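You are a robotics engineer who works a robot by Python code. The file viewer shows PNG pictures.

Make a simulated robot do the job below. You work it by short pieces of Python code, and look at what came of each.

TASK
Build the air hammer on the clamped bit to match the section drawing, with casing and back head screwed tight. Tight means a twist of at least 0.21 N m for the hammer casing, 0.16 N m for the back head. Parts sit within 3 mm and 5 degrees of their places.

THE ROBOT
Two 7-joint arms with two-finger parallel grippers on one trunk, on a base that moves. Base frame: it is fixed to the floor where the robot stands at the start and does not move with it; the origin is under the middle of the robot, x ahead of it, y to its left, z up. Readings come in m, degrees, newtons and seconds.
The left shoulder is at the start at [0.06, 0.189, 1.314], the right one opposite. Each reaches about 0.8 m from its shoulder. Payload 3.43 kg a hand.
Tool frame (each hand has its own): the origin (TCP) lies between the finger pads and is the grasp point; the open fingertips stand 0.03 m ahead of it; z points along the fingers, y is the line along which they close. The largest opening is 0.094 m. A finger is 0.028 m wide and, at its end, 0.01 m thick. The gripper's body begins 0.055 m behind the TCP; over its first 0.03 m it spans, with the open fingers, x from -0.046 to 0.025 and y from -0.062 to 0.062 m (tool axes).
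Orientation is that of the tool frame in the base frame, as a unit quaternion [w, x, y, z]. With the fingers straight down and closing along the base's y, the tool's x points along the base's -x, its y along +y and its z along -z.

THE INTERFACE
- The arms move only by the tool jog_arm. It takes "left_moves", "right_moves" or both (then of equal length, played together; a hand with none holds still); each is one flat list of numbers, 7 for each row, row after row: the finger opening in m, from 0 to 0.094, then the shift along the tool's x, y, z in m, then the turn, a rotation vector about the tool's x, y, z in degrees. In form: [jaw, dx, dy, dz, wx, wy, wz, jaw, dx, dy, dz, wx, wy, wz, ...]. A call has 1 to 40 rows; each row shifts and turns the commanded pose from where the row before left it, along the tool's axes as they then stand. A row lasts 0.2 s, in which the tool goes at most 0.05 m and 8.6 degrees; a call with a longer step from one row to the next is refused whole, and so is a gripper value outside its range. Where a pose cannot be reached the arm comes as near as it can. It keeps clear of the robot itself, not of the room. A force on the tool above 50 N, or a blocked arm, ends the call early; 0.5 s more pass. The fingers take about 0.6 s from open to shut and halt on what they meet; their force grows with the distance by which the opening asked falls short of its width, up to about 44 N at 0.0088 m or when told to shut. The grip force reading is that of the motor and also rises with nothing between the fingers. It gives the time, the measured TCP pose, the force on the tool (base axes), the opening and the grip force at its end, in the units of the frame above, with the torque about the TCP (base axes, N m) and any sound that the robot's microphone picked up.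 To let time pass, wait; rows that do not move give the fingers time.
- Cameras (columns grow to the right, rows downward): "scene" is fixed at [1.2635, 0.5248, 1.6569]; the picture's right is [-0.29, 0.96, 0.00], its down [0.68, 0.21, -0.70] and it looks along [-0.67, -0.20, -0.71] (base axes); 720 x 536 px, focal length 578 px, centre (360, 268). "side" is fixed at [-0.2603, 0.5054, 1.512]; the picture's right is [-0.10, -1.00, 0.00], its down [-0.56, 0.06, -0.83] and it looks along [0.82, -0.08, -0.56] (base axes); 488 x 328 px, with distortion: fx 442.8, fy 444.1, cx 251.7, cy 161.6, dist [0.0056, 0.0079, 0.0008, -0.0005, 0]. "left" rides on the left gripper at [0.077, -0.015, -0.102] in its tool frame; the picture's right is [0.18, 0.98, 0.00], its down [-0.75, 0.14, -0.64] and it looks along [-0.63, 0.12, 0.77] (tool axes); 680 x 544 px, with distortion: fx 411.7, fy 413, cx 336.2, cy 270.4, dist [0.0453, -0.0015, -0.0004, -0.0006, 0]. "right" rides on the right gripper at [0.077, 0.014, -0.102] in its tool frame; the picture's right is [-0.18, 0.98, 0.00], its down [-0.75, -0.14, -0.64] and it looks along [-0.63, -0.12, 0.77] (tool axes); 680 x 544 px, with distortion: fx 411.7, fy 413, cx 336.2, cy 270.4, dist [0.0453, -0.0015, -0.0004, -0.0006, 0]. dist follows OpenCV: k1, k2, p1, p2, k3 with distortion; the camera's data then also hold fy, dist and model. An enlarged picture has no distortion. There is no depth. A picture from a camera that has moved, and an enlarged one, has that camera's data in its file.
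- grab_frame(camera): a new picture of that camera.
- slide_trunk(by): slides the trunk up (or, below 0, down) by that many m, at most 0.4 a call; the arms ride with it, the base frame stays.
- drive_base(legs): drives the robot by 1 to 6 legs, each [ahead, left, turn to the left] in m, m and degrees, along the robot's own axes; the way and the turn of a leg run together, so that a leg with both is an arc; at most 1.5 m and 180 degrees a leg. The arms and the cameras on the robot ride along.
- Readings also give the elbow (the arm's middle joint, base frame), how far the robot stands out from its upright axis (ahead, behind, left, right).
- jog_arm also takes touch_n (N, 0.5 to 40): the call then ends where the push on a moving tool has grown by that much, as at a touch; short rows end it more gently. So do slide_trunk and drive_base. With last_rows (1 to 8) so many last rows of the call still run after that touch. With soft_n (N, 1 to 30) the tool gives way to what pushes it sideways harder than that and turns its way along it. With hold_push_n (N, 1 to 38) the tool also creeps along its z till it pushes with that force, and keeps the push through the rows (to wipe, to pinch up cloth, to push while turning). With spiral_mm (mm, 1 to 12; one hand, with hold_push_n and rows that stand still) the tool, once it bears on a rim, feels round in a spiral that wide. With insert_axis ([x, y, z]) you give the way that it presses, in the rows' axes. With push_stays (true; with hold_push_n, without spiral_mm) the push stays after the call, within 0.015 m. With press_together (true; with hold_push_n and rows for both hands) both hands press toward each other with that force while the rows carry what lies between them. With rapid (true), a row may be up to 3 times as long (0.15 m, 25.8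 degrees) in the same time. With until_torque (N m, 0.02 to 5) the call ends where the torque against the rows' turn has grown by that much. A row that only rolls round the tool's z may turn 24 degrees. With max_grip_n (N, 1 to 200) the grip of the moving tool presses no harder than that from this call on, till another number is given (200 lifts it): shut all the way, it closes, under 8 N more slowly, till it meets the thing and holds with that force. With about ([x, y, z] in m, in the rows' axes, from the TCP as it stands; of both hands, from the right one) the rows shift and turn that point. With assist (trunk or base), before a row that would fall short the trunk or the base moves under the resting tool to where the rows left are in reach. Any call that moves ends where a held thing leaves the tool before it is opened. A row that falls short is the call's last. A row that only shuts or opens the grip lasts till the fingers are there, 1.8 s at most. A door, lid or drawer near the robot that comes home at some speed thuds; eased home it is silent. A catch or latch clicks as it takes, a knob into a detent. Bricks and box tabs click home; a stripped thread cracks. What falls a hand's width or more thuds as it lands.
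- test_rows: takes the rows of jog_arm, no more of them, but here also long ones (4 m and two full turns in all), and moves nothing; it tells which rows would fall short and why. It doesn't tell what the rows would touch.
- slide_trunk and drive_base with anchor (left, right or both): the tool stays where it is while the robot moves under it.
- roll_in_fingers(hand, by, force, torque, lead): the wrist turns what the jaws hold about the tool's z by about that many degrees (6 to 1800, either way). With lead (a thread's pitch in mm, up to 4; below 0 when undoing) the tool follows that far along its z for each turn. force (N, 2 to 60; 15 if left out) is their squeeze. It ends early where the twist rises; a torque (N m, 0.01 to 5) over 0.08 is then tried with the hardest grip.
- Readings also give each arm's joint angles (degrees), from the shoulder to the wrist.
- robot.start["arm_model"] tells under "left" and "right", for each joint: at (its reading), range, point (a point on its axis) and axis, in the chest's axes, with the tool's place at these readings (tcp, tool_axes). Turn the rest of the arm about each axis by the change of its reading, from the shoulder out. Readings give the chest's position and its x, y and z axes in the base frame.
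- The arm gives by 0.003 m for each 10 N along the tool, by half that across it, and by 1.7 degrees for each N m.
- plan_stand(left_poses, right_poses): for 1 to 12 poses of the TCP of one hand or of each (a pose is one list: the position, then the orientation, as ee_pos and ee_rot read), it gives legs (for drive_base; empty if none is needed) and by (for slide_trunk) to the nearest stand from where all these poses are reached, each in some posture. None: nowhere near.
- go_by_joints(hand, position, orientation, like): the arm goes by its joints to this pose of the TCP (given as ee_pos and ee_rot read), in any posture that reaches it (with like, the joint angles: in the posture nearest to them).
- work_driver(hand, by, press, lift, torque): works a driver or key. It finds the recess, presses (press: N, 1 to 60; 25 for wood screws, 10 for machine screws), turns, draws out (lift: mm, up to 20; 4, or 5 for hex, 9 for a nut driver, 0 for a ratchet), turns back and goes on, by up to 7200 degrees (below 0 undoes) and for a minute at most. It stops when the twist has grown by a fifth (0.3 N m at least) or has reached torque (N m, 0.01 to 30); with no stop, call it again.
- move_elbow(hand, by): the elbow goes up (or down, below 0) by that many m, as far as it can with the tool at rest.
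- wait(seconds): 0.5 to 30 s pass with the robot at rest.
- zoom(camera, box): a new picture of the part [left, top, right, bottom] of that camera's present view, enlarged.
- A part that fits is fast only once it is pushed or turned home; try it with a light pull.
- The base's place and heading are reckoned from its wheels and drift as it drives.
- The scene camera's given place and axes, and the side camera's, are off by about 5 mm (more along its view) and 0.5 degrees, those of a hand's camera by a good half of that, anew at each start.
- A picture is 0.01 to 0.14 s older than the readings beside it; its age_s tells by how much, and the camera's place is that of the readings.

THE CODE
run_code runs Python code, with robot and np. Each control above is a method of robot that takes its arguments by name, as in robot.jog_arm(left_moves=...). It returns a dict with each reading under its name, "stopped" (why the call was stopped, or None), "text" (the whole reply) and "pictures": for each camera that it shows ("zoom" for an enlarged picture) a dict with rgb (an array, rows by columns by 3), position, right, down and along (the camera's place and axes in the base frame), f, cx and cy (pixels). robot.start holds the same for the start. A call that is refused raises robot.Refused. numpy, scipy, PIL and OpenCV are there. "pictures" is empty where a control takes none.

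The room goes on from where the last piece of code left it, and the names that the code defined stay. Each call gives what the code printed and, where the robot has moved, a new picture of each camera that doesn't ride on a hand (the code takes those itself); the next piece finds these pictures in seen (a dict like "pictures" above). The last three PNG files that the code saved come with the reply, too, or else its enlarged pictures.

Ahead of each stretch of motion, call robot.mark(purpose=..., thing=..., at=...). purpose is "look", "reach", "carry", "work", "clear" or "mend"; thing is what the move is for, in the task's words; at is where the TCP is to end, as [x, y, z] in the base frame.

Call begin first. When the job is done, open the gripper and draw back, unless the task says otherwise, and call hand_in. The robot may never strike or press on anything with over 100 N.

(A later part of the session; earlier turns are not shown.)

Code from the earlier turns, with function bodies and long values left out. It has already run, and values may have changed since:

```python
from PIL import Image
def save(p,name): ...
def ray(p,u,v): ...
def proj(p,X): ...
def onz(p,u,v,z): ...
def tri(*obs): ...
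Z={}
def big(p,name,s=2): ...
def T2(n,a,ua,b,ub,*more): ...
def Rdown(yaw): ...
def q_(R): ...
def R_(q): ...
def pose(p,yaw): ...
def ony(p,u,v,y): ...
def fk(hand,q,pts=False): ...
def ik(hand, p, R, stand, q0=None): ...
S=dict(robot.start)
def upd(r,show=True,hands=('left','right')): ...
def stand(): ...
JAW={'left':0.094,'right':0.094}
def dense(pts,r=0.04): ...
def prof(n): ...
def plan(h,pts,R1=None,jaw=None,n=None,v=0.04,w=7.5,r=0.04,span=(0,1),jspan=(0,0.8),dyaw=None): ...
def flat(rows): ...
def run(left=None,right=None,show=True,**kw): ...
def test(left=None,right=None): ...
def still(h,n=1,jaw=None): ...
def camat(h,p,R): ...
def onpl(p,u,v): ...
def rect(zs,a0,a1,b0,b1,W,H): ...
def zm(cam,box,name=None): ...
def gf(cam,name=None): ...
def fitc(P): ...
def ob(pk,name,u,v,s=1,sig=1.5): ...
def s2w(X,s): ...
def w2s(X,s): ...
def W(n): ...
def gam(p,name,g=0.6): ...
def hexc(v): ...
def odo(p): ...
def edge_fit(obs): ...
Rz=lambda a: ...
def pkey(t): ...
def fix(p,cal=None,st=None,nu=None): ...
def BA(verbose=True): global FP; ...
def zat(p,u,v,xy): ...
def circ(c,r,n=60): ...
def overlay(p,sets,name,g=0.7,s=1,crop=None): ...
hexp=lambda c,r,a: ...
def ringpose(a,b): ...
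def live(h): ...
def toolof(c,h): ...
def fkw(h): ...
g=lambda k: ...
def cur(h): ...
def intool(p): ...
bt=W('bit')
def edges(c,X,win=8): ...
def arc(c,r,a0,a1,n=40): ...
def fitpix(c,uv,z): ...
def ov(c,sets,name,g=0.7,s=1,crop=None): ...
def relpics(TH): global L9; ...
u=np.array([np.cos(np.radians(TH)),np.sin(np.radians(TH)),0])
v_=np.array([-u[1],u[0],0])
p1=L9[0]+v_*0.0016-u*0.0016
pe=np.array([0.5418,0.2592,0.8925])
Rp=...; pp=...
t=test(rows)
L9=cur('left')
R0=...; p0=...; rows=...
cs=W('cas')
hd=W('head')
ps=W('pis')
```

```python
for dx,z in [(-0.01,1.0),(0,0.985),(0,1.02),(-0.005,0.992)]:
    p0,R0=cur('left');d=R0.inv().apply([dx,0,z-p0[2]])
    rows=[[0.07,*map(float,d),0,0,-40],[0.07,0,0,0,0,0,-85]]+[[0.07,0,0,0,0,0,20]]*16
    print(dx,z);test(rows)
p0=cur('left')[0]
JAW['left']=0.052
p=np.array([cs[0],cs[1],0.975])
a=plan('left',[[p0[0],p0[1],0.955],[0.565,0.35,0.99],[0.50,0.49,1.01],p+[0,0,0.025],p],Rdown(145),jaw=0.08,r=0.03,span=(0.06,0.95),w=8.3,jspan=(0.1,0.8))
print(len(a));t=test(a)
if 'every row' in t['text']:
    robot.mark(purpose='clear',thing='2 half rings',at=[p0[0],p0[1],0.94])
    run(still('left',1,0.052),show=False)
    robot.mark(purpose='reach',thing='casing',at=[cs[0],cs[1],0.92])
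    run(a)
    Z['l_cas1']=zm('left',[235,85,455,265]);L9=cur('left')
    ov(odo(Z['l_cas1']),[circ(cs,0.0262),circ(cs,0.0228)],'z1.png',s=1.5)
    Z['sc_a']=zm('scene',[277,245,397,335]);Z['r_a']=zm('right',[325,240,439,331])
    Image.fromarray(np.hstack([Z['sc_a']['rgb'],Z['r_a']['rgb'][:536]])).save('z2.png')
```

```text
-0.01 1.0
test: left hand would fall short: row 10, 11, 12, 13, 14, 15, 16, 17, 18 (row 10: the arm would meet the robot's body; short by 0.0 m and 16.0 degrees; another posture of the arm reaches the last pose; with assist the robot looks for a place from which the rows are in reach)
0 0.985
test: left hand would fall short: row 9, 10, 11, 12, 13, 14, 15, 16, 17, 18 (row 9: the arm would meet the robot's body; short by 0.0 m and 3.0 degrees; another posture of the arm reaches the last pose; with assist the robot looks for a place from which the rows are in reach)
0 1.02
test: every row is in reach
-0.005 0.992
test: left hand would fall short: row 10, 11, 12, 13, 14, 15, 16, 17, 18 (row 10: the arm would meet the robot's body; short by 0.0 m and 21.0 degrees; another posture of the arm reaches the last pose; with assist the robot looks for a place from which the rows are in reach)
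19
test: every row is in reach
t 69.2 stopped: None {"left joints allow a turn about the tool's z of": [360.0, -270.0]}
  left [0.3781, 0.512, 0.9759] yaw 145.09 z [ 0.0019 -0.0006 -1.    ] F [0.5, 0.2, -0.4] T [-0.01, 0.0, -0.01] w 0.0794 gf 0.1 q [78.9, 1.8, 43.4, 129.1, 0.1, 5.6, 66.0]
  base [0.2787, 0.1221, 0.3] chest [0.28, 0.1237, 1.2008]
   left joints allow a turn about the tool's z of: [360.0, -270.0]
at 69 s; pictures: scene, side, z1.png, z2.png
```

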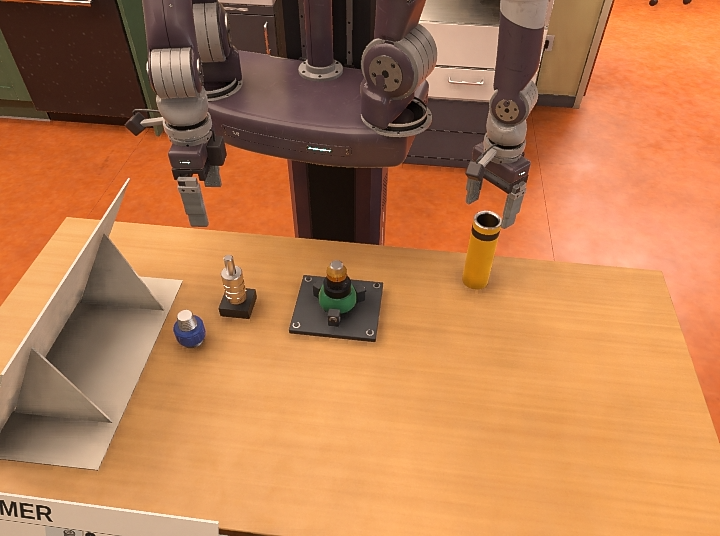

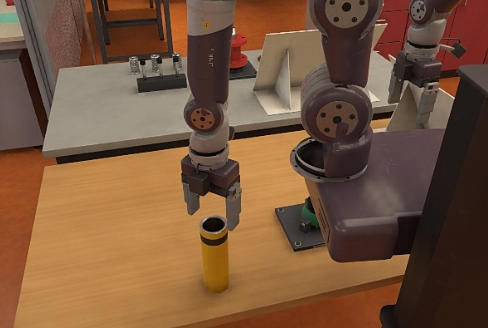

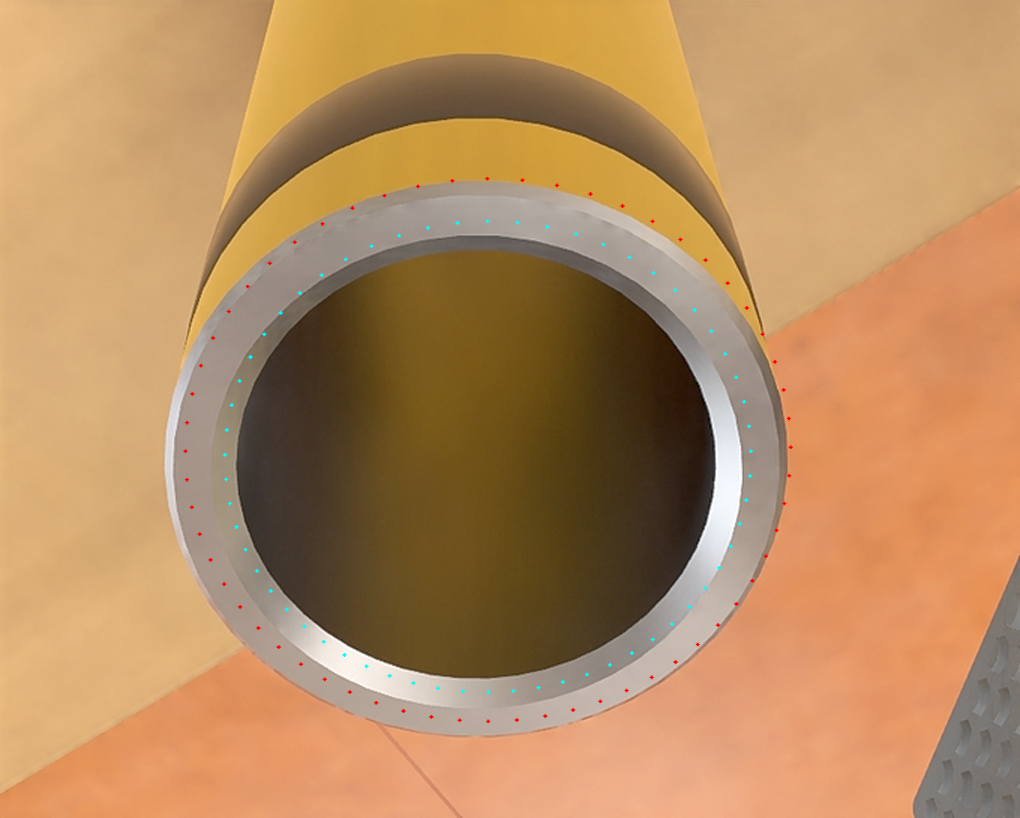

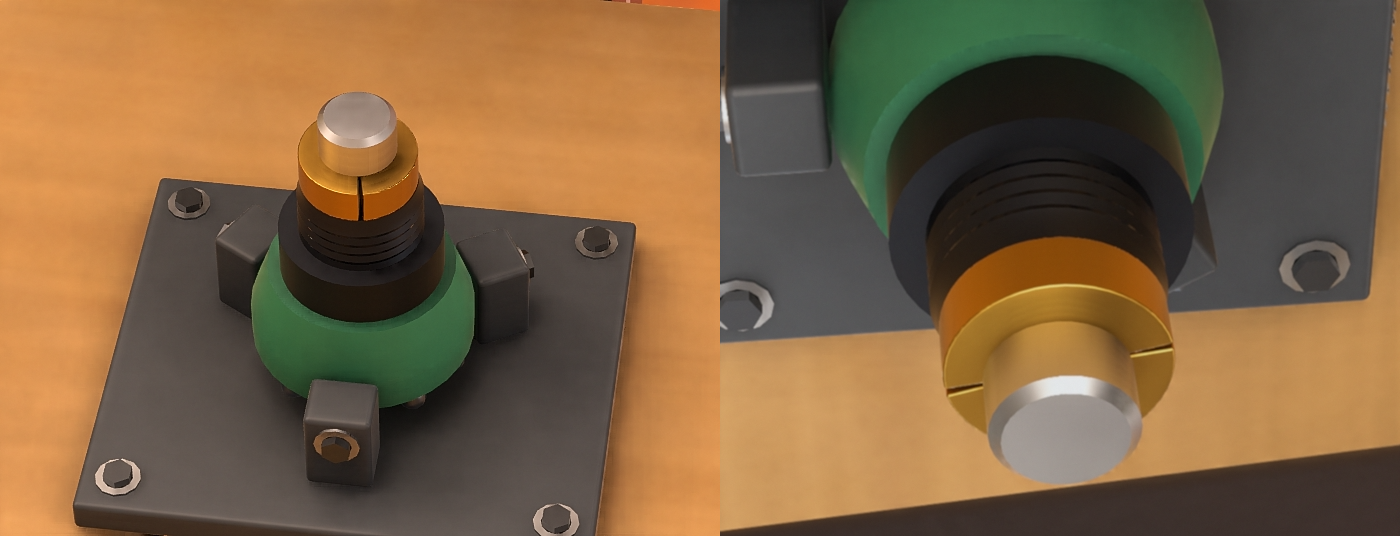

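```python
c=intool(Z['l_cas1'])
def fitring(c,c0,r0,a0=0,a1=360,win=8,z=None,it=2,fixr=False):
    c0=np.array(c0,float)
    for i in range(it):
        uv,g=edges(c,arc(c0,r0,a0,a1,90),win if i==0 else 3);uv=uv[g>np.percentile(g,25)]
        c0,r1,e=fitpix(c,uv,c0[2]);r0=r0 if fixr else r1
    return c0,r1,e,uv
for zt in [0.046,0.0475,0.049]:
    c0,r0,_=fitpix(c,np.array([(210,462),(742,465),(478,235),(478,708),(290,298),(665,300)])/1.5,zt);print(c0,r0,fitring(c,c0,r0,win=3)[:3])
p0,R0=cur('left');print(p0)
for dx,z in [(-0.01,1.035),(-0.01,1.05),(-0.01,1.065),(-0.01,1.11)]:
    w1=np.array([0.53,0.44,1.1]);w2=np.array([bt[0]+dx,bt[1],z])
    rows=[[0.07,*map(float,R0.inv().apply(w1-p0)),0,0,0],[0.07,*map(float,R0.inv().apply(w2-w1)),0,0,0]]+[[0.07,0,0,0,0,0,20]]*16
    print(dx,z);test(rows)
```

```text
[ 0.0009 -0.0012  0.046 ] 0.02313 (array([ 0.0009, -0.0012,  0.046 ]), 0.02308, 1e-05)
[ 0.0001 -0.001   0.0475] 0.02337 (array([ 0.    , -0.001 ,  0.0475]), 0.02332, 1e-05)
[-0.0008 -0.0008  0.049 ] 0.02361 (array([-0.0008, -0.0009,  0.049 ]), 0.02356, 2e-05)
[0.3773 0.5123 0.9755]
-0.01 1.035
test: every row is in reach
-0.01 1.05
test: every row is in reach
-0.01 1.065
test: every row is in reach
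-0.01 1.11
test: every row is in reach
at 69 s; pictures: scene, side
```

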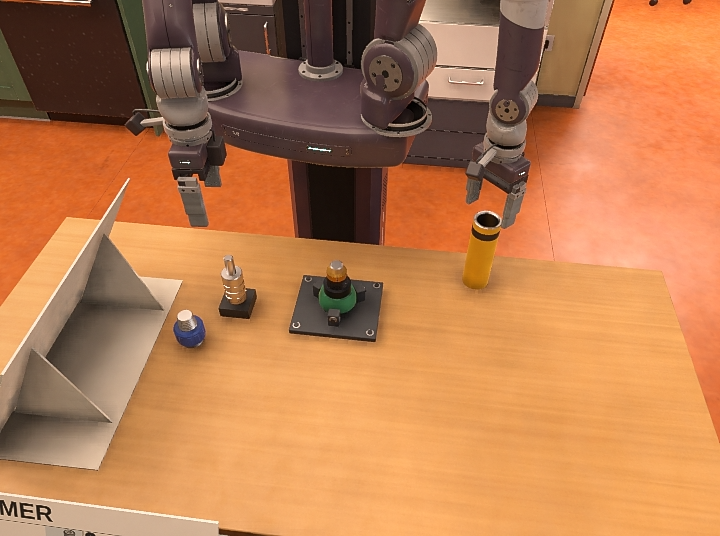

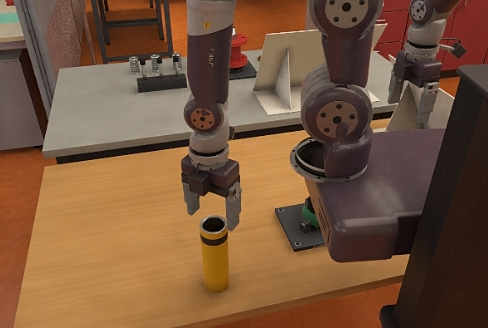

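```python
upd(robot.slide_trunk(by=-0.05))
L9=cur('left');print(L9[0])
Z['l_cas2']=zm('left',[215,150,475,360]);c=intool(Z['l_cas2']);zt=L9[0][2]-cs[2]
ov(c,[circ([0.0003,-0.001,zt],0.0232)],'z1.png',s=1.5)
Z['sd_c']=zm('side',[165,190,265,257]);big(Z['sd_c'],'z2.png');Z['sc_c']=zm('scene',[430,175,550,265],'z3.png')
```

```text
t 72.4 stopped: None {}
  left [0.3786, 0.5114, 0.9244] yaw 145.2 z [ 0.0019 -0.0006 -1.    ] F [0.1, -1.1, 0.7] T [-0.02, 0.0, 0.0] w 0.0794 gf 0.1 q [78.8, 2.9, 43.4, 129.2, -0.3, 4.3, 66.4]
  right [0.6044, 0.056, 1.0122] yaw 104.95 z [ 0.0012  0.0016 -1.    ] F [0.0, -0.5, 0.9] T [0.01, 0.03, -0.01] w 0.0936 gf 0.0 q [-24.3, -4.8, 41.3, 109.1, 0.1, 34.3, -80.7]
  base [0.2787, 0.1221, 0.3] chest [0.2797, 0.1238, 1.1549]
[0.3784 0.5121 0.9246]
at 72 s; pictures: scene, side, z1.png, z2.png, z3.png
```

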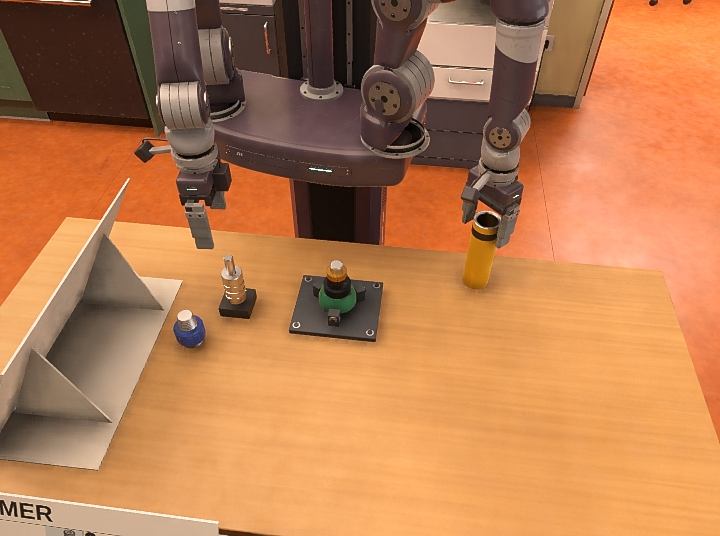

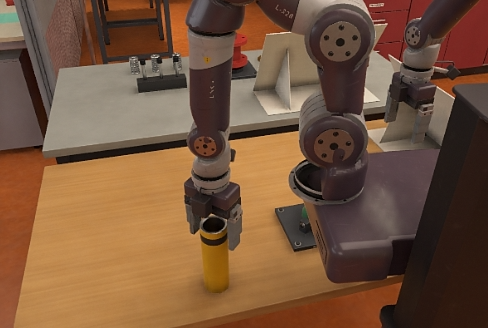

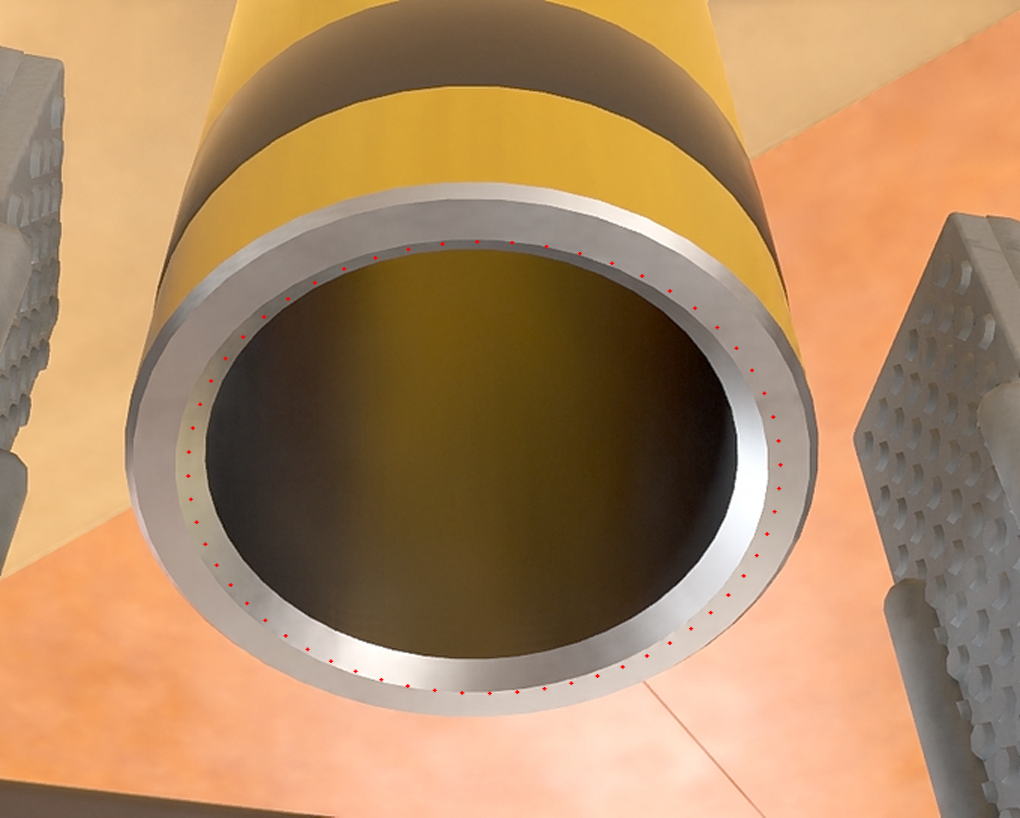

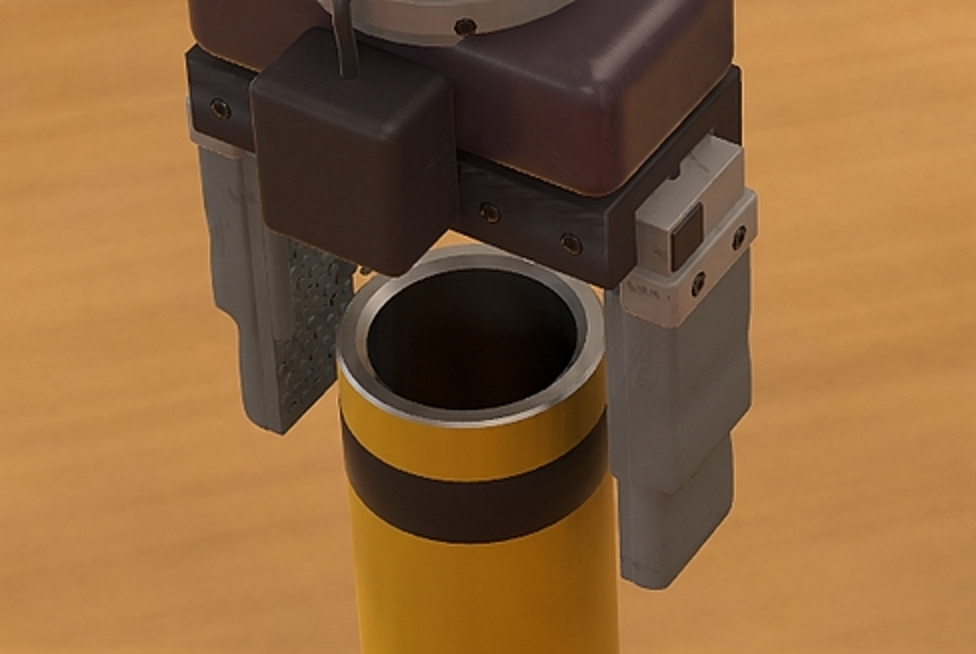

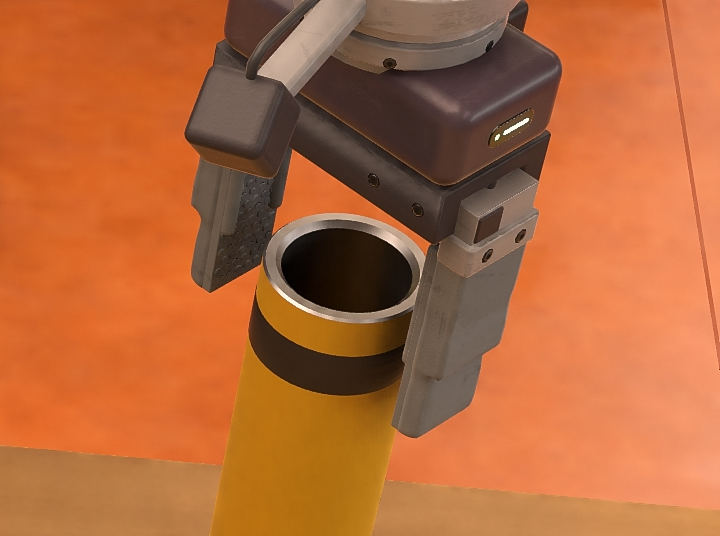

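```python
rows=[[0.068,0.0003,-0.0012,0.002,0,0,0],[0.06,0.0002,-0.0008,0.002,0,0,0]]+still('left',2,0.0)
run(rows)
Z['l_cas3']=zm('left',[215,150,475,360]);LG=cur('left')
robot.mark(purpose='carry',thing='casing',at=[bt[0],bt[1],1.01])
run(plan('left',[LG[0]+[0,0,0.02]],n=3)+still('left',2))
Z['l_cas4']=zm('left',[215,150,475,360])
Image.fromarray(np.hstack([Z['l_cas3']['rgb'],Z['l_cas4']['rgb']])).save('z1.png')
zt=LG[0][2]-cs[2]
for k in['l_cas3','l_cas4']: print(fitring(intool(Z[k]),[0,0,zt],0.0232,win=6)[:3])
```

```text
t 73.7 stopped: None {'left_mean force': [-1.35, -1.55, 2.09], 'right_mean force': [0.15, 0.06, -0.25], "left joints allow a turn about the tool's z of": [360.0, -270.0]}
  left [0.379, 0.5135, 0.9225] yaw 145.2 z [ 0.0013 -0.0025 -1.    ] F [-0.6, -1.8, 1.4] T [-0.02, -0.18, -0.02] w 0.0539 gf 43.3 q [78.8, 4.0, 43.6, 128.2, 1.2, 4.2, 65.0]
  base [0.2787, 0.1221, 0.3] chest [0.2796, 0.1233, 1.1549]
   left_mean force: [-1.35, -1.55, 2.09] | right_mean force: [0.15, 0.06, -0.25] | left joints allow a turn about the tool's z of: [360.0, -270.0]
t 75.5 stopped: None {'left_mean force': [0.13, -0.09, -11.23], 'right_mean force': [0.09, -0.03, 0.01], "left joints allow a turn about the tool's z of": [260.0, -100.0]}
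  left [0.3784, 0.5131, 0.9408] yaw 145.09 z [-0.0038  0.0012 -1.    ] F [1.0, 0.1, -12.6] T [0.1, -0.1, -0.01] w 0.0539 gf 44.2 q [78.6, -1.0, 40.0, 131.5, -1.1, 9.4, 67.5]
  base [0.2787, 0.1221, 0.3] chest [0.2802, 0.1249, 1.1474]
   left_mean force: [0.13, -0.09, -11.23] | right_mean force: [0.09, -0.03, 0.01] | left joints allow a turn about the tool's z of: [260.0, -100.0]
(array([ 0.0003,  0.0003, -0.0069]), 0.02334, 3e-05)
(array([ 0.0007,  0.0002, -0.0069]), 0.02322, 3e-05)
at 76 s; pictures: scene, side, z1.png
```

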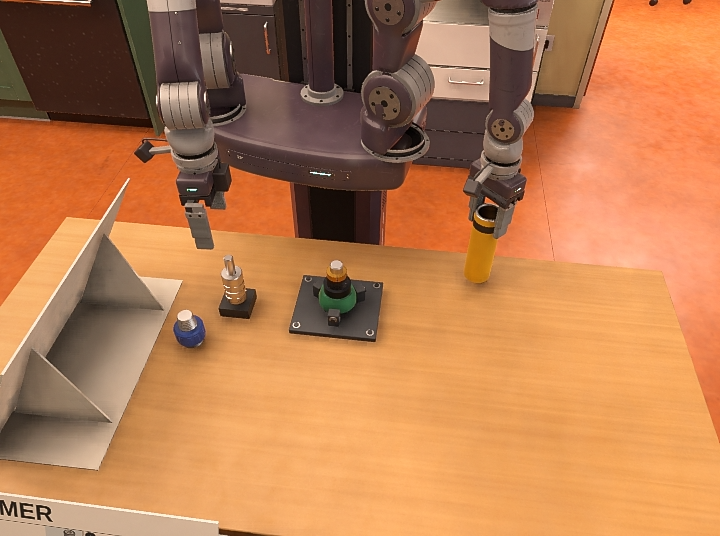

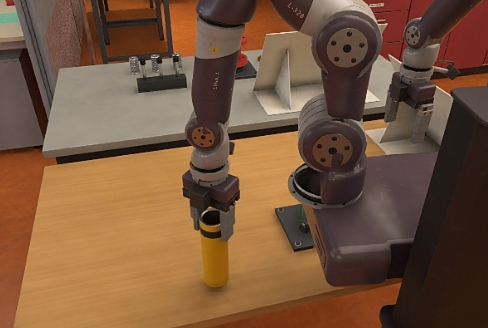

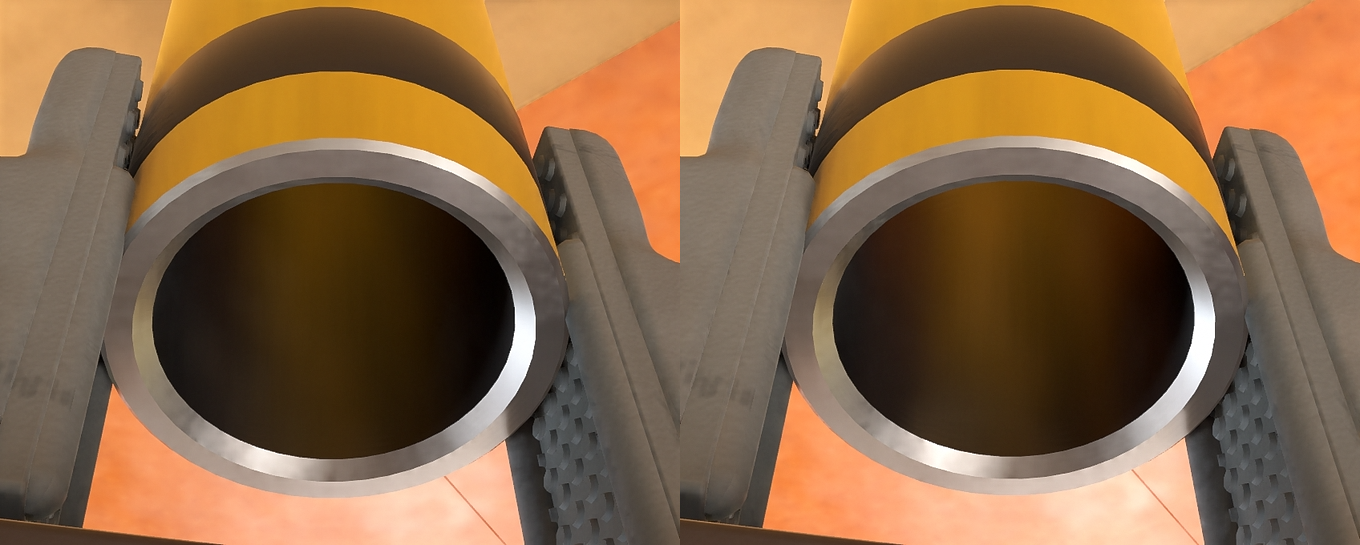

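```python
p0=cur('left')[0];p=np.array([0.5417,0.2595,1.061])
a=plan('left',[p0+[0.01,0.003,0.04],[0.50,0.48,1.06],[0.56,0.35,1.082],p+[0.002,0.005,0.018],p],Rdown(145),r=0.05,v=0.03)
print(len(a));t=test(a)
if 'every row' in t['text']:
    run(a+still('left',2))
    L9=cur('left');print(L9[0])
    Z['l_cas4']=zm('left',[215,150,475,360]);print(fitring(intool(Z['l_cas4']),[0.0007,0,zt],0.0232,win=6)[:3])
    Z['l_a']=zm('left',[255,0,415,128],'z1.png');Z['sc_a']=zm('scene',[245,185,425,320],'z2.png');Pr=gf('right','z3.png')
```

```text
16
test: every row is in reach
t 79.3 stopped: None {'left_mean force': [0.27, -0.57, -12.2], 'right_mean force': [0.07, 0.29, -0.08], "left joints allow a turn about the tool's z of": [330.0, -10.0]}
  left [0.5426, 0.2581, 1.0633] yaw 145.09 z [-0.005  -0.0026 -1.    ] F [0.4, -0.2, -11.7] T [-0.03, 0.01, 0.01] w 0.0539 gf 44.4 q [-15.1, -12.5, 18.1, 136.0, 0.1, 38.7, 160.0]
  base [0.2787, 0.1221, 0.3] chest [0.2809, 0.123, 1.149]
   left_mean force: [0.27, -0.57, -12.2] | right_mean force: [0.07, 0.29, -0.08] | left joints allow a turn about the tool's z of: [330.0, -10.0]
[0.5424 0.2579 1.0628]
(array([ 0.0019, -0.0001, -0.0069]), 0.02294, 3e-05)
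at 79 s; pictures: scene, side, z1.png, z2.png, z3.png
```

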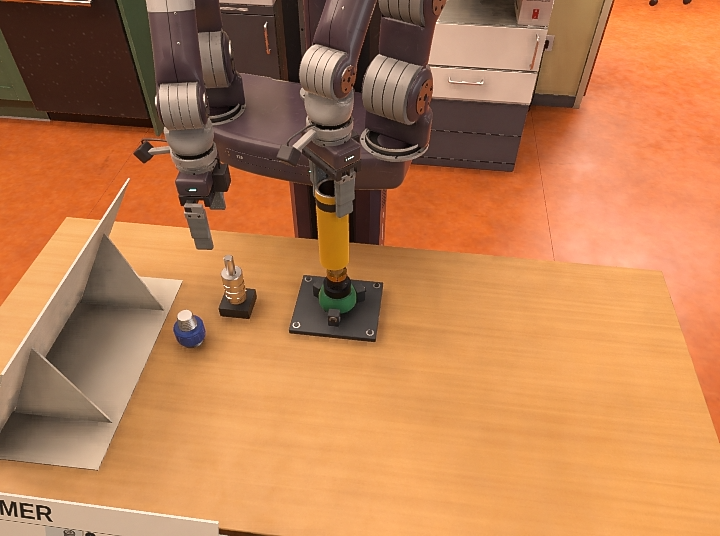

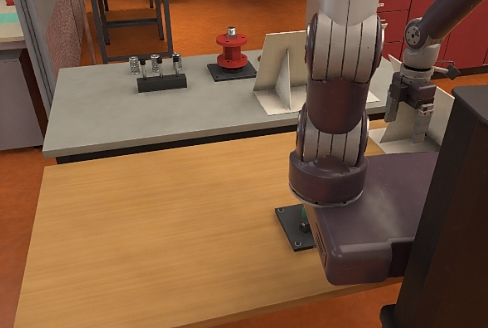

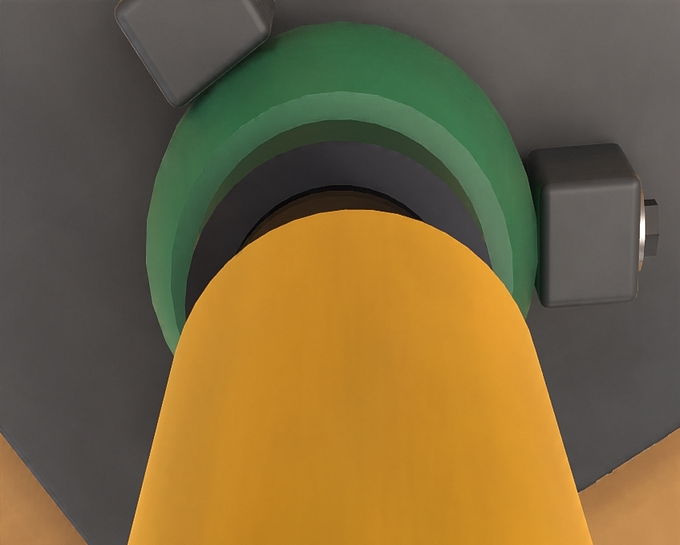

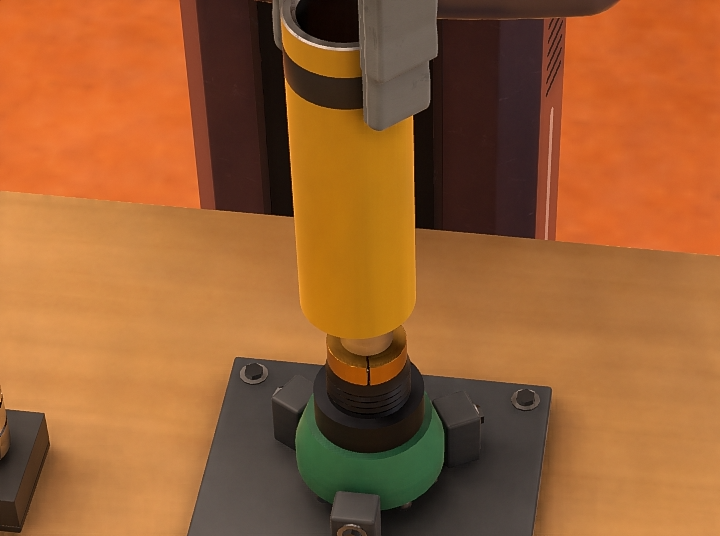

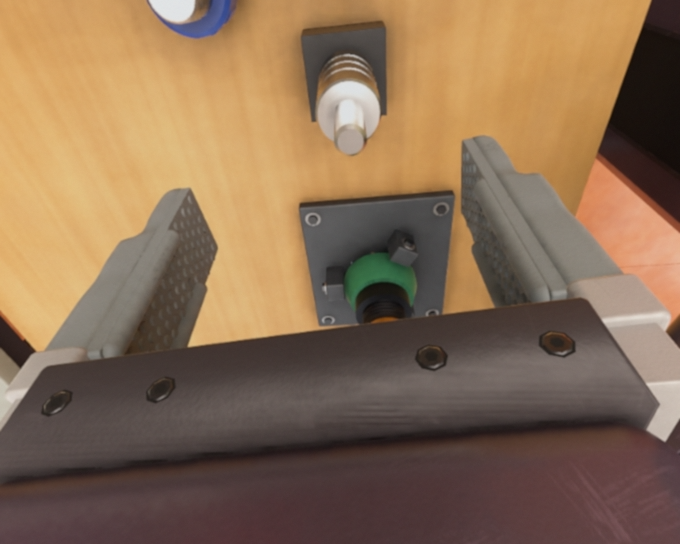

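```python
c=odo(Z['l_a']);ct=odo(Z['l_cas4']);tp=toolof(Z['l_a'],'left');print(tp[0],tp[1].apply([0,0,1]))
for dz in [0.0069,0.005,0.004]:
    r_=fitring(ct,tp[0]+tp[1].apply([0.0019-(0.0069-dz)*0.8,0,-dz]),0.0231,win=5);print('top',r_[:3])
for zb in [0.898,0.900,0.902]:
    c0,r0,_=fitpix(c,[(186,318),(215,272),(260,235),(310,215),(360,210),(420,221),(470,250),(505,285),(527,320)],zb)
    print('bottom',fitring(c,c0,r0,-95,45,win=4)[:3])
c0,r0,_=fitpix(c,[(185,275),(205,220),(250,172),(300,147),(340,141),(400,153),(450,190),(483,235)],0.8375)
print('flange',c0,r0,fitring(c,c0,r0,-110,50,win=4)[:3])
c0,r0,_=fitpix(c,[(170,265),(195,180),(250,120),(340,92),(430,118),(490,185),(513,265)],0.8195)
print('shoulder',c0,r0,fitring(c,c0,r0,-125,70,win=5)[:3])
# scene camera: sideways place of the axis from the silhouettes
cS=odo(Z['sc_a']);azS=np.arctan2(cS['position'][1]-bt[1],cS['position'][0]-bt[0]);nS=np.array([-np.sin(azS),np.cos(azS),0]);dS=np.array([np.cos(azS),np.sin(azS),0])
def sil(c,z0,z1,r,lat=0,win=7):
    out=[]
    for sg in(-1,1):
        X=np.array([[bt[0],bt[1],z] for z in np.linspace(z0,z1,12)])+nS*(lat+sg*r);uv,g=edges(c,X,win);l=[]
        for q in uv:
            o,d=ray(c,*q);P=o+d*((bt-o)@dS)/(d@dS);l.append((P-bt)@nS)
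        out.append(np.median(l))
    return round(float(np.mean(out))*1000,2),round(float(out[1]-out[0])*1000,2)
for z0,z1,r,l in [(0.822,0.835,0.027,0),(0.862,0.870,0.019,0),(0.905,0.925,0.027,-0.003),(0.95,0.97,0.027,-0.003),(1.0,1.015,0.027,-0.003)]: print(z0,sil(cS,z0,z1,r,l,4))
print(nS)
```

```text
[0.5423 0.2577 1.0623] [-0.0042 -0.0011 -1.    ]
top (array([0.5438, 0.2567, 1.0692]), 0.02298, 4e-05)
top (array([0.5423, 0.2573, 1.0673]), 0.02345, 4e-05)
top (array([0.5415, 0.2577, 1.0663]), 0.0237, 4e-05)
bottom (array([0.5416, 0.2575, 0.898 ]), 0.02713, 2e-05)
bottom (array([0.5422, 0.2572, 0.9   ]), 0.02693, 2e-05)
bottom (array([0.5428, 0.257 , 0.902 ]), 0.02673, 2e-05)
flange [0.5392 0.2607 0.8375] 0.02753 (array([0.5398, 0.2604, 0.8375]), 0.02695, 2e-05)
shoulder [0.5397 0.2603 0.8195] 0.03099 (array([0.5399, 0.2602, 0.8195]), 0.03086, 4e-05)
0.822 (-0.24, 53.27)
0.862 (-0.35, 38.0)
0.905 (-3.63, 54.35)
0.95 (-3.72, 54.55)
1.0 (-3.81, 54.54)
[-0.345   0.9386  0.    ]
at 79 s; pictures: none, as the robot has not moved
```

```python
p1=L9[0]+[-0.0023,0.0029,-0.012]
a=plan('left',[p1,p1-[0,0,0.050]],r=0.003,v=0.005)
run(a,touch_n=8)
def casview():
    global L9
    L9=cur('left');print(L9[0])
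    Z['l_cas4']=zm('left',[215,150,475,360]);print('top in tool',fitring(intool(Z['l_cas4']),[0.0019,0,-0.0069],0.023,win=7)[:3])
    Z['l_a']=zm('left',[255,0,415,128]);Z['sc_a']=zm('scene',[277,245,397,335]);Z['r_a']=zm('right',[325,240,439,331])
    Image.fromarray(np.hstack([Z['l_a']['rgb'],Z['r_a']['rgb']])).save('z1.png')
    ov(odo(Z['sc_a']),[np.array([[bt[0],bt[1],z] for z in np.arange(0.8195,0.875,0.002)])+dS*0.027],'z2.png',g=0.55,s=3,crop=[240,120,480,380])
casview()
```

```text
t 82.3 stopped: stopped in row 12 (left hand): the force on the tool changed by as much as was asked; the commanded pose now lies on the row's line, as far along as the tool got {"left joints allow a turn about the tool's z of": [330.0, -10.0], 'stopped in row 12 (left hand)': "the force on the tool changed by as much as was asked; the commanded pose now lies on the row's line, as far along as the tool got"}
  left [0.5413, 0.261, 1.0177] yaw 145.09 z [-0.0056 -0.0045 -1.    ] F [-0.9, -0.7, -10.9] T [-0.05, 0.11, -0.02] w 0.0539 gf 44.1 q [-14.0, -8.1, 24.3, 136.9, 0.5, 27.2, 158.5]
  base [0.2787, 0.1221, 0.3] chest [0.2807, 0.1229, 1.1489]
   left joints allow a turn about the tool's z of: [330.0, -10.0] | stopped in row 12 (left hand): the force on the tool changed by as much as was asked; the commanded pose now lies on the row's line, as far along as the tool got
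[0.5413 0.2617 1.0182]
top in tool (array([ 0.0025, -0.0002, -0.0069]), 0.02276, 3e-05)
at 82 s; pictures: scene, side, z1.png, z2.png
```

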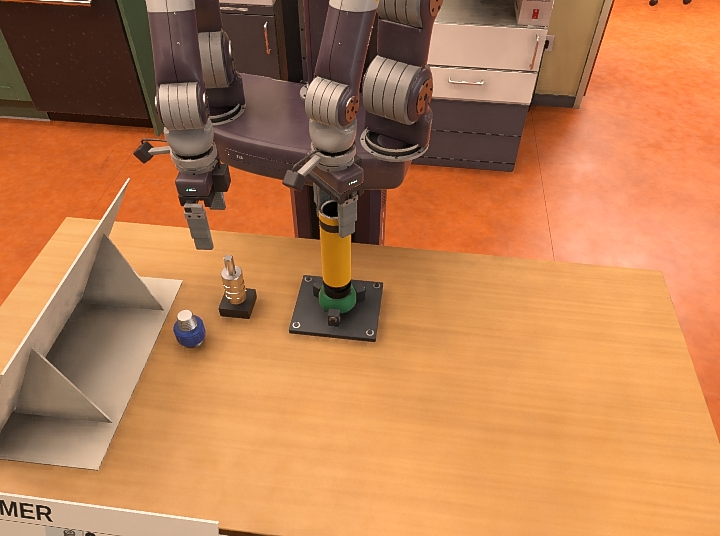

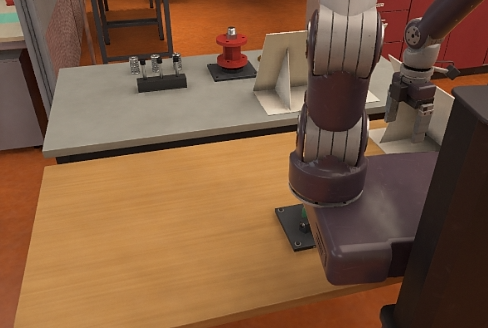

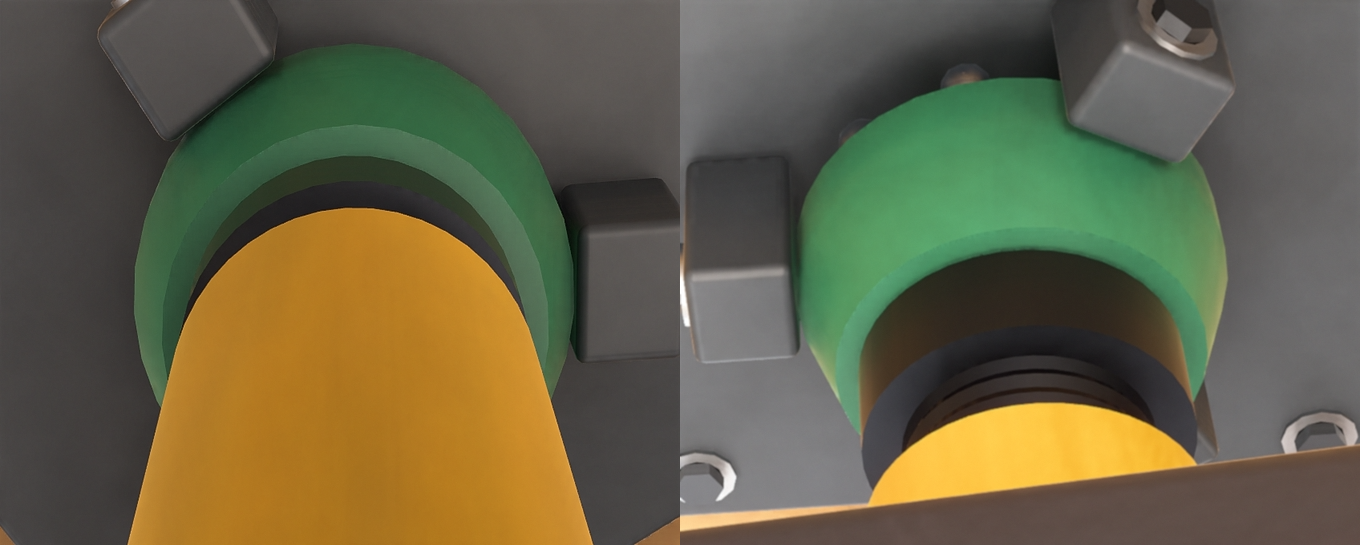

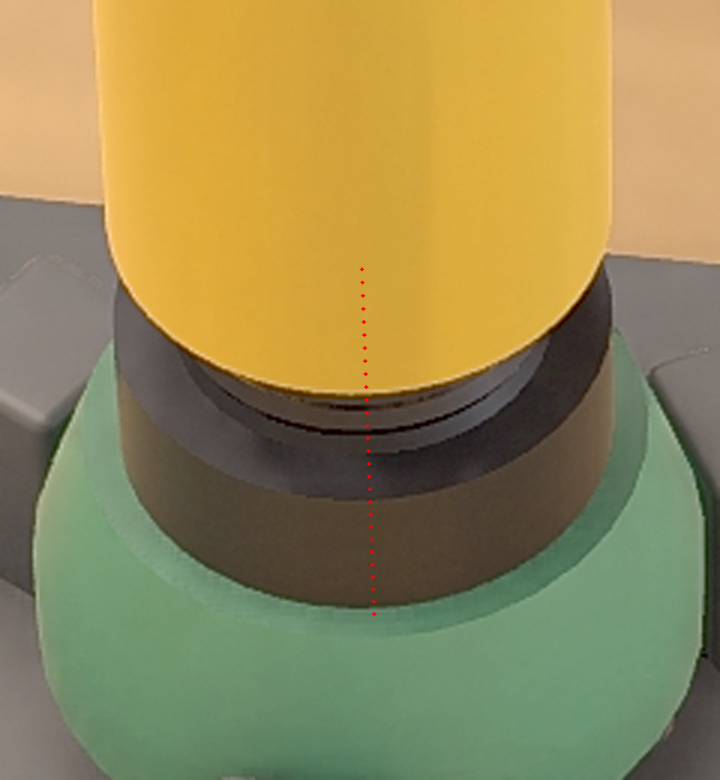

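```python
c=odo(Z['l_a']);ct=odo(Z['l_cas4']);tp=toolof(Z['l_a'],'left')
top=fitring(ct,tp[0]+tp[1].apply([0.0006,0,-0.0046]),0.0233,win=5)[:3];print('top',top)
c0,r0,_=fitpix(c,[(186,318),(215,272),(260,235),(310,215),(360,210),(420,221),(470,250),(505,285),(527,320)],0.855);print('bottom',fitring(c,c0,r0,-95,45,win=4)[:3])
c0,r0,_=fitpix(c,[(162,310),(190,220),(260,152),(357,125),(450,150),(520,220),(549,320)],0.8195);sh=fitring(c,c0,r0,-125,70,win=5)[:3];print('shoulder',sh)
Z['sc_b']=zm('scene',[245,185,425,320]);cS=odo(Z['sc_b'])
for z0,z1,r,l in [(0.822,0.835,0.027,0),(0.862,0.88,0.027,0),(0.905,0.925,0.027,0),(0.95,0.97,0.027,0)]: print(z0,sil(cS,z0,z1,r,l,4))
d=(sh[0]-top[0]);d[2]=0;print('top off by',-d)
if np.linalg.norm(d)<0.003:
    robot.mark(purpose='work',thing='casing',at=[bt[0],bt[1],1.002])
    a=plan('left',[L9[0]+d*0.7-[0,0,0.002]],Rdown(145.1),n=2)
    rows=a+[[0,0,0,0,0,0,w] for w in [6,12,18]+[21]*13+[14,7]]
    run(rows,hold_push_n=9,until_torque=0.16)
    casview()
```

```text
top (array([0.5416, 0.2618, 1.0233]), 0.02335, 4e-05)
bottom (array([0.541 , 0.2613, 0.855 ]), 0.02698, 1e-05)
shoulder (array([0.5403, 0.2611, 0.8195]), 0.03099, 3e-05)
0.822 (-0.37, 53.02)
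0.862 (0.24, 53.53)
0.905 (-0.11, 54.23)
0.95 (-0.05, 54.56)
top off by [ 0.0013  0.0008 -0.    ]
t 87.1 stopped: None {"left joints allow a turn about the tool's z of": [0.0, -340.0]}
  left [0.5404, 0.2589, 1.0149] yaw 174.96 z [ 0.0018 -0.0041 -1.    ] F [-0.9, -1.8, -4.7] T [-0.34, -0.07, 0.02] w 0.0539 gf 44.3 q [-14.4, -7.7, 24.4, 137.5, 0.0, 25.5, -170.8]
  base [0.2787, 0.1221, 0.3] chest [0.2796, 0.1238, 1.1489]
   left joints allow a turn about the tool's z of: [0.0, -340.0]
[0.5395 0.2594 1.0147]
top in tool (array([ 0.0027, -0.0002, -0.0069]), 0.02273, 5e-05)
at 87 s; pictures: scene, side, z1.png, z2.png
```

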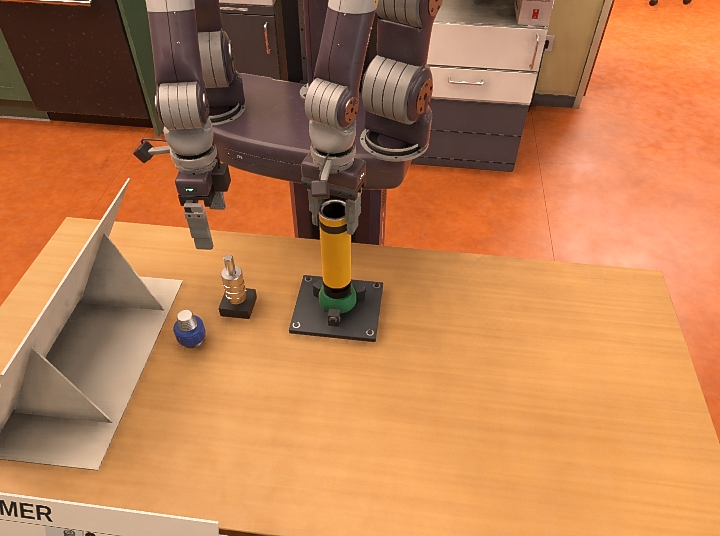

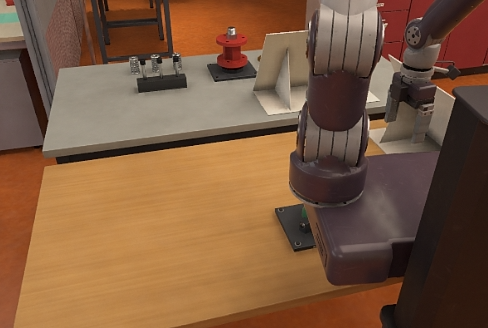

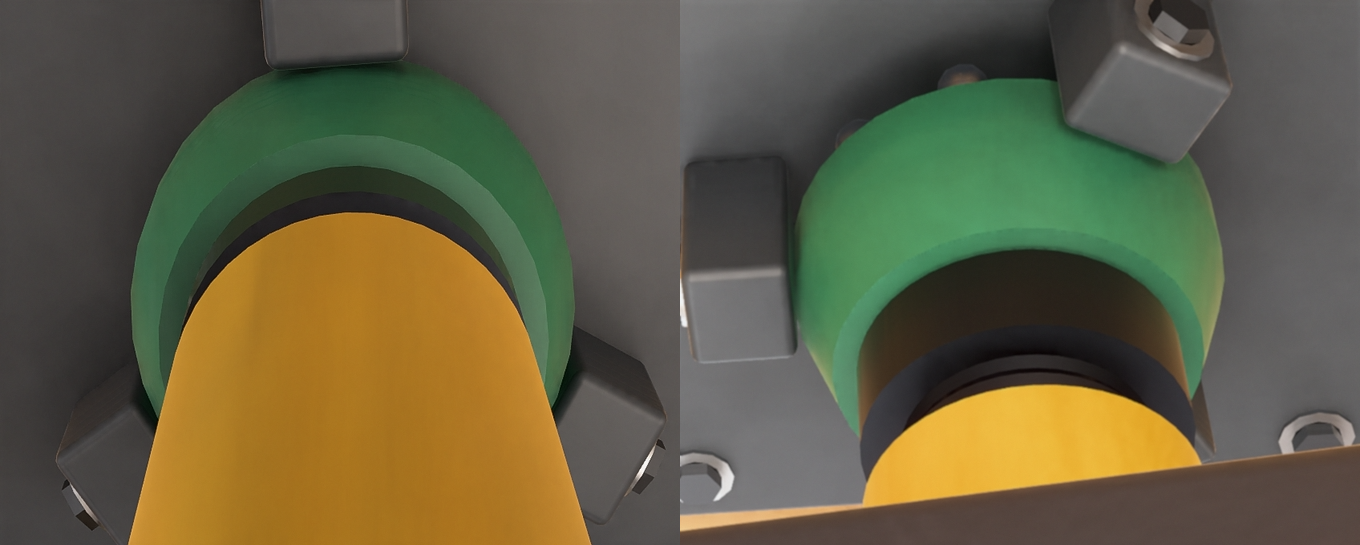

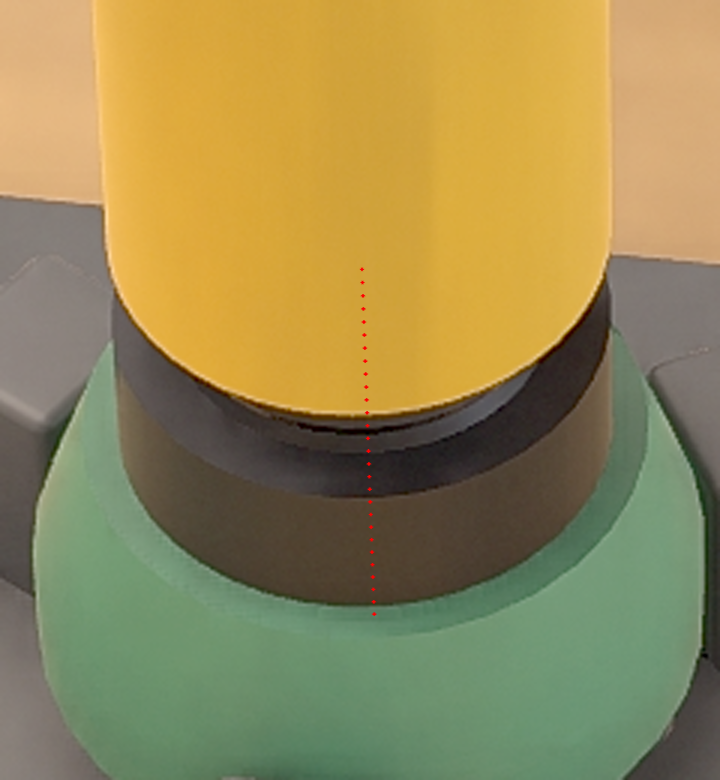

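```python
STK=[8,16]+[23.5]*12+[16,8]
def stroke(h,pitch=0.0038,lim=0.15,op=0.066,prof_=STK,back=None,shift=None):
    bk=np.array(STK,float);bk=bk if back is None else np.array(back,float)
    rows=still(h,1,op)+[[op,0,0,0,0,0,-float(w)] for w in bk]+still(h,1,0.0)
    if shift is not None: rows[1][1:4]=[float(x) for x in cur(h)[1].inv().apply(shift)]
    run(**{h:rows},show=False);print('regrip',S['stopped'],S[h+'_ee_pos'],S[h+'_force'],S[h+'_ft_torque'],S[h+'_grip_width'],S[h+'_grip_force'],S[h+'_joint angles'][6])
    if S['stopped']: return False
    run(**{h:[[0.0,0,0,pitch*w/360,0,0,float(w)] for w in prof_]},until_torque=lim)
    return S['stopped'] is None
for i in range(2):
    if not stroke('left',prof_=[8,16]+[23.3]*12+[16,8]): break
casview()
```

```text
regrip None [0.54, 0.2601, 1.0118] [-1.1, -2.6, 1.5] [-0.08, 0.05, -0.01] 0.0539 44.3 159.1
t 95.8 stopped: None {"left joints allow a turn about the tool's z of": [0.0, -340.0]}
  left [0.5411, 0.2614, 1.0091] yaw 177.14 z [-0.    -0.002 -1.   ] F [-0.9, -2.6, 0.2] T [-0.3, 0.1, 0.0] w 0.0539 gf 44.0 q [-14.4, -7.6, 26.2, 136.8, 0.1, 24.4, -168.7]
  base [0.2787, 0.1221, 0.3] chest [0.2796, 0.1237, 1.1489]
   left joints allow a turn about the tool's z of: [0.0, -340.0]
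regrip None [0.541, 0.2617, 1.0095] [-1.1, -1.2, -0.9] [-0.05, 0.01, 0.0] 0.0539 43.7 162.0
t 104.3 stopped: None {"left joints allow a turn about the tool's z of": [10.0, -330.0]}
  left [0.5403, 0.2601, 1.0052] yaw 179.54 z [ 0.004 -0.002 -1.   ] F [0.1, -2.1, 0.4] T [0.01, -0.01, 0.03] w 0.0539 gf 43.7 q [-14.3, -7.5, 27.1, 136.6, 0.1, 23.6, -166.2]
  base [0.2787, 0.1221, 0.3] chest [0.2795, 0.1236, 1.1489]
   left joints allow a turn about the tool's z of: [10.0, -330.0]
[0.5401 0.2593 1.0056]
top in tool (array([ 0.001 ,  0.    , -0.0069]), 0.02306, 3e-05)
at 104 s; pictures: scene, side, z1.png, z2.png
```

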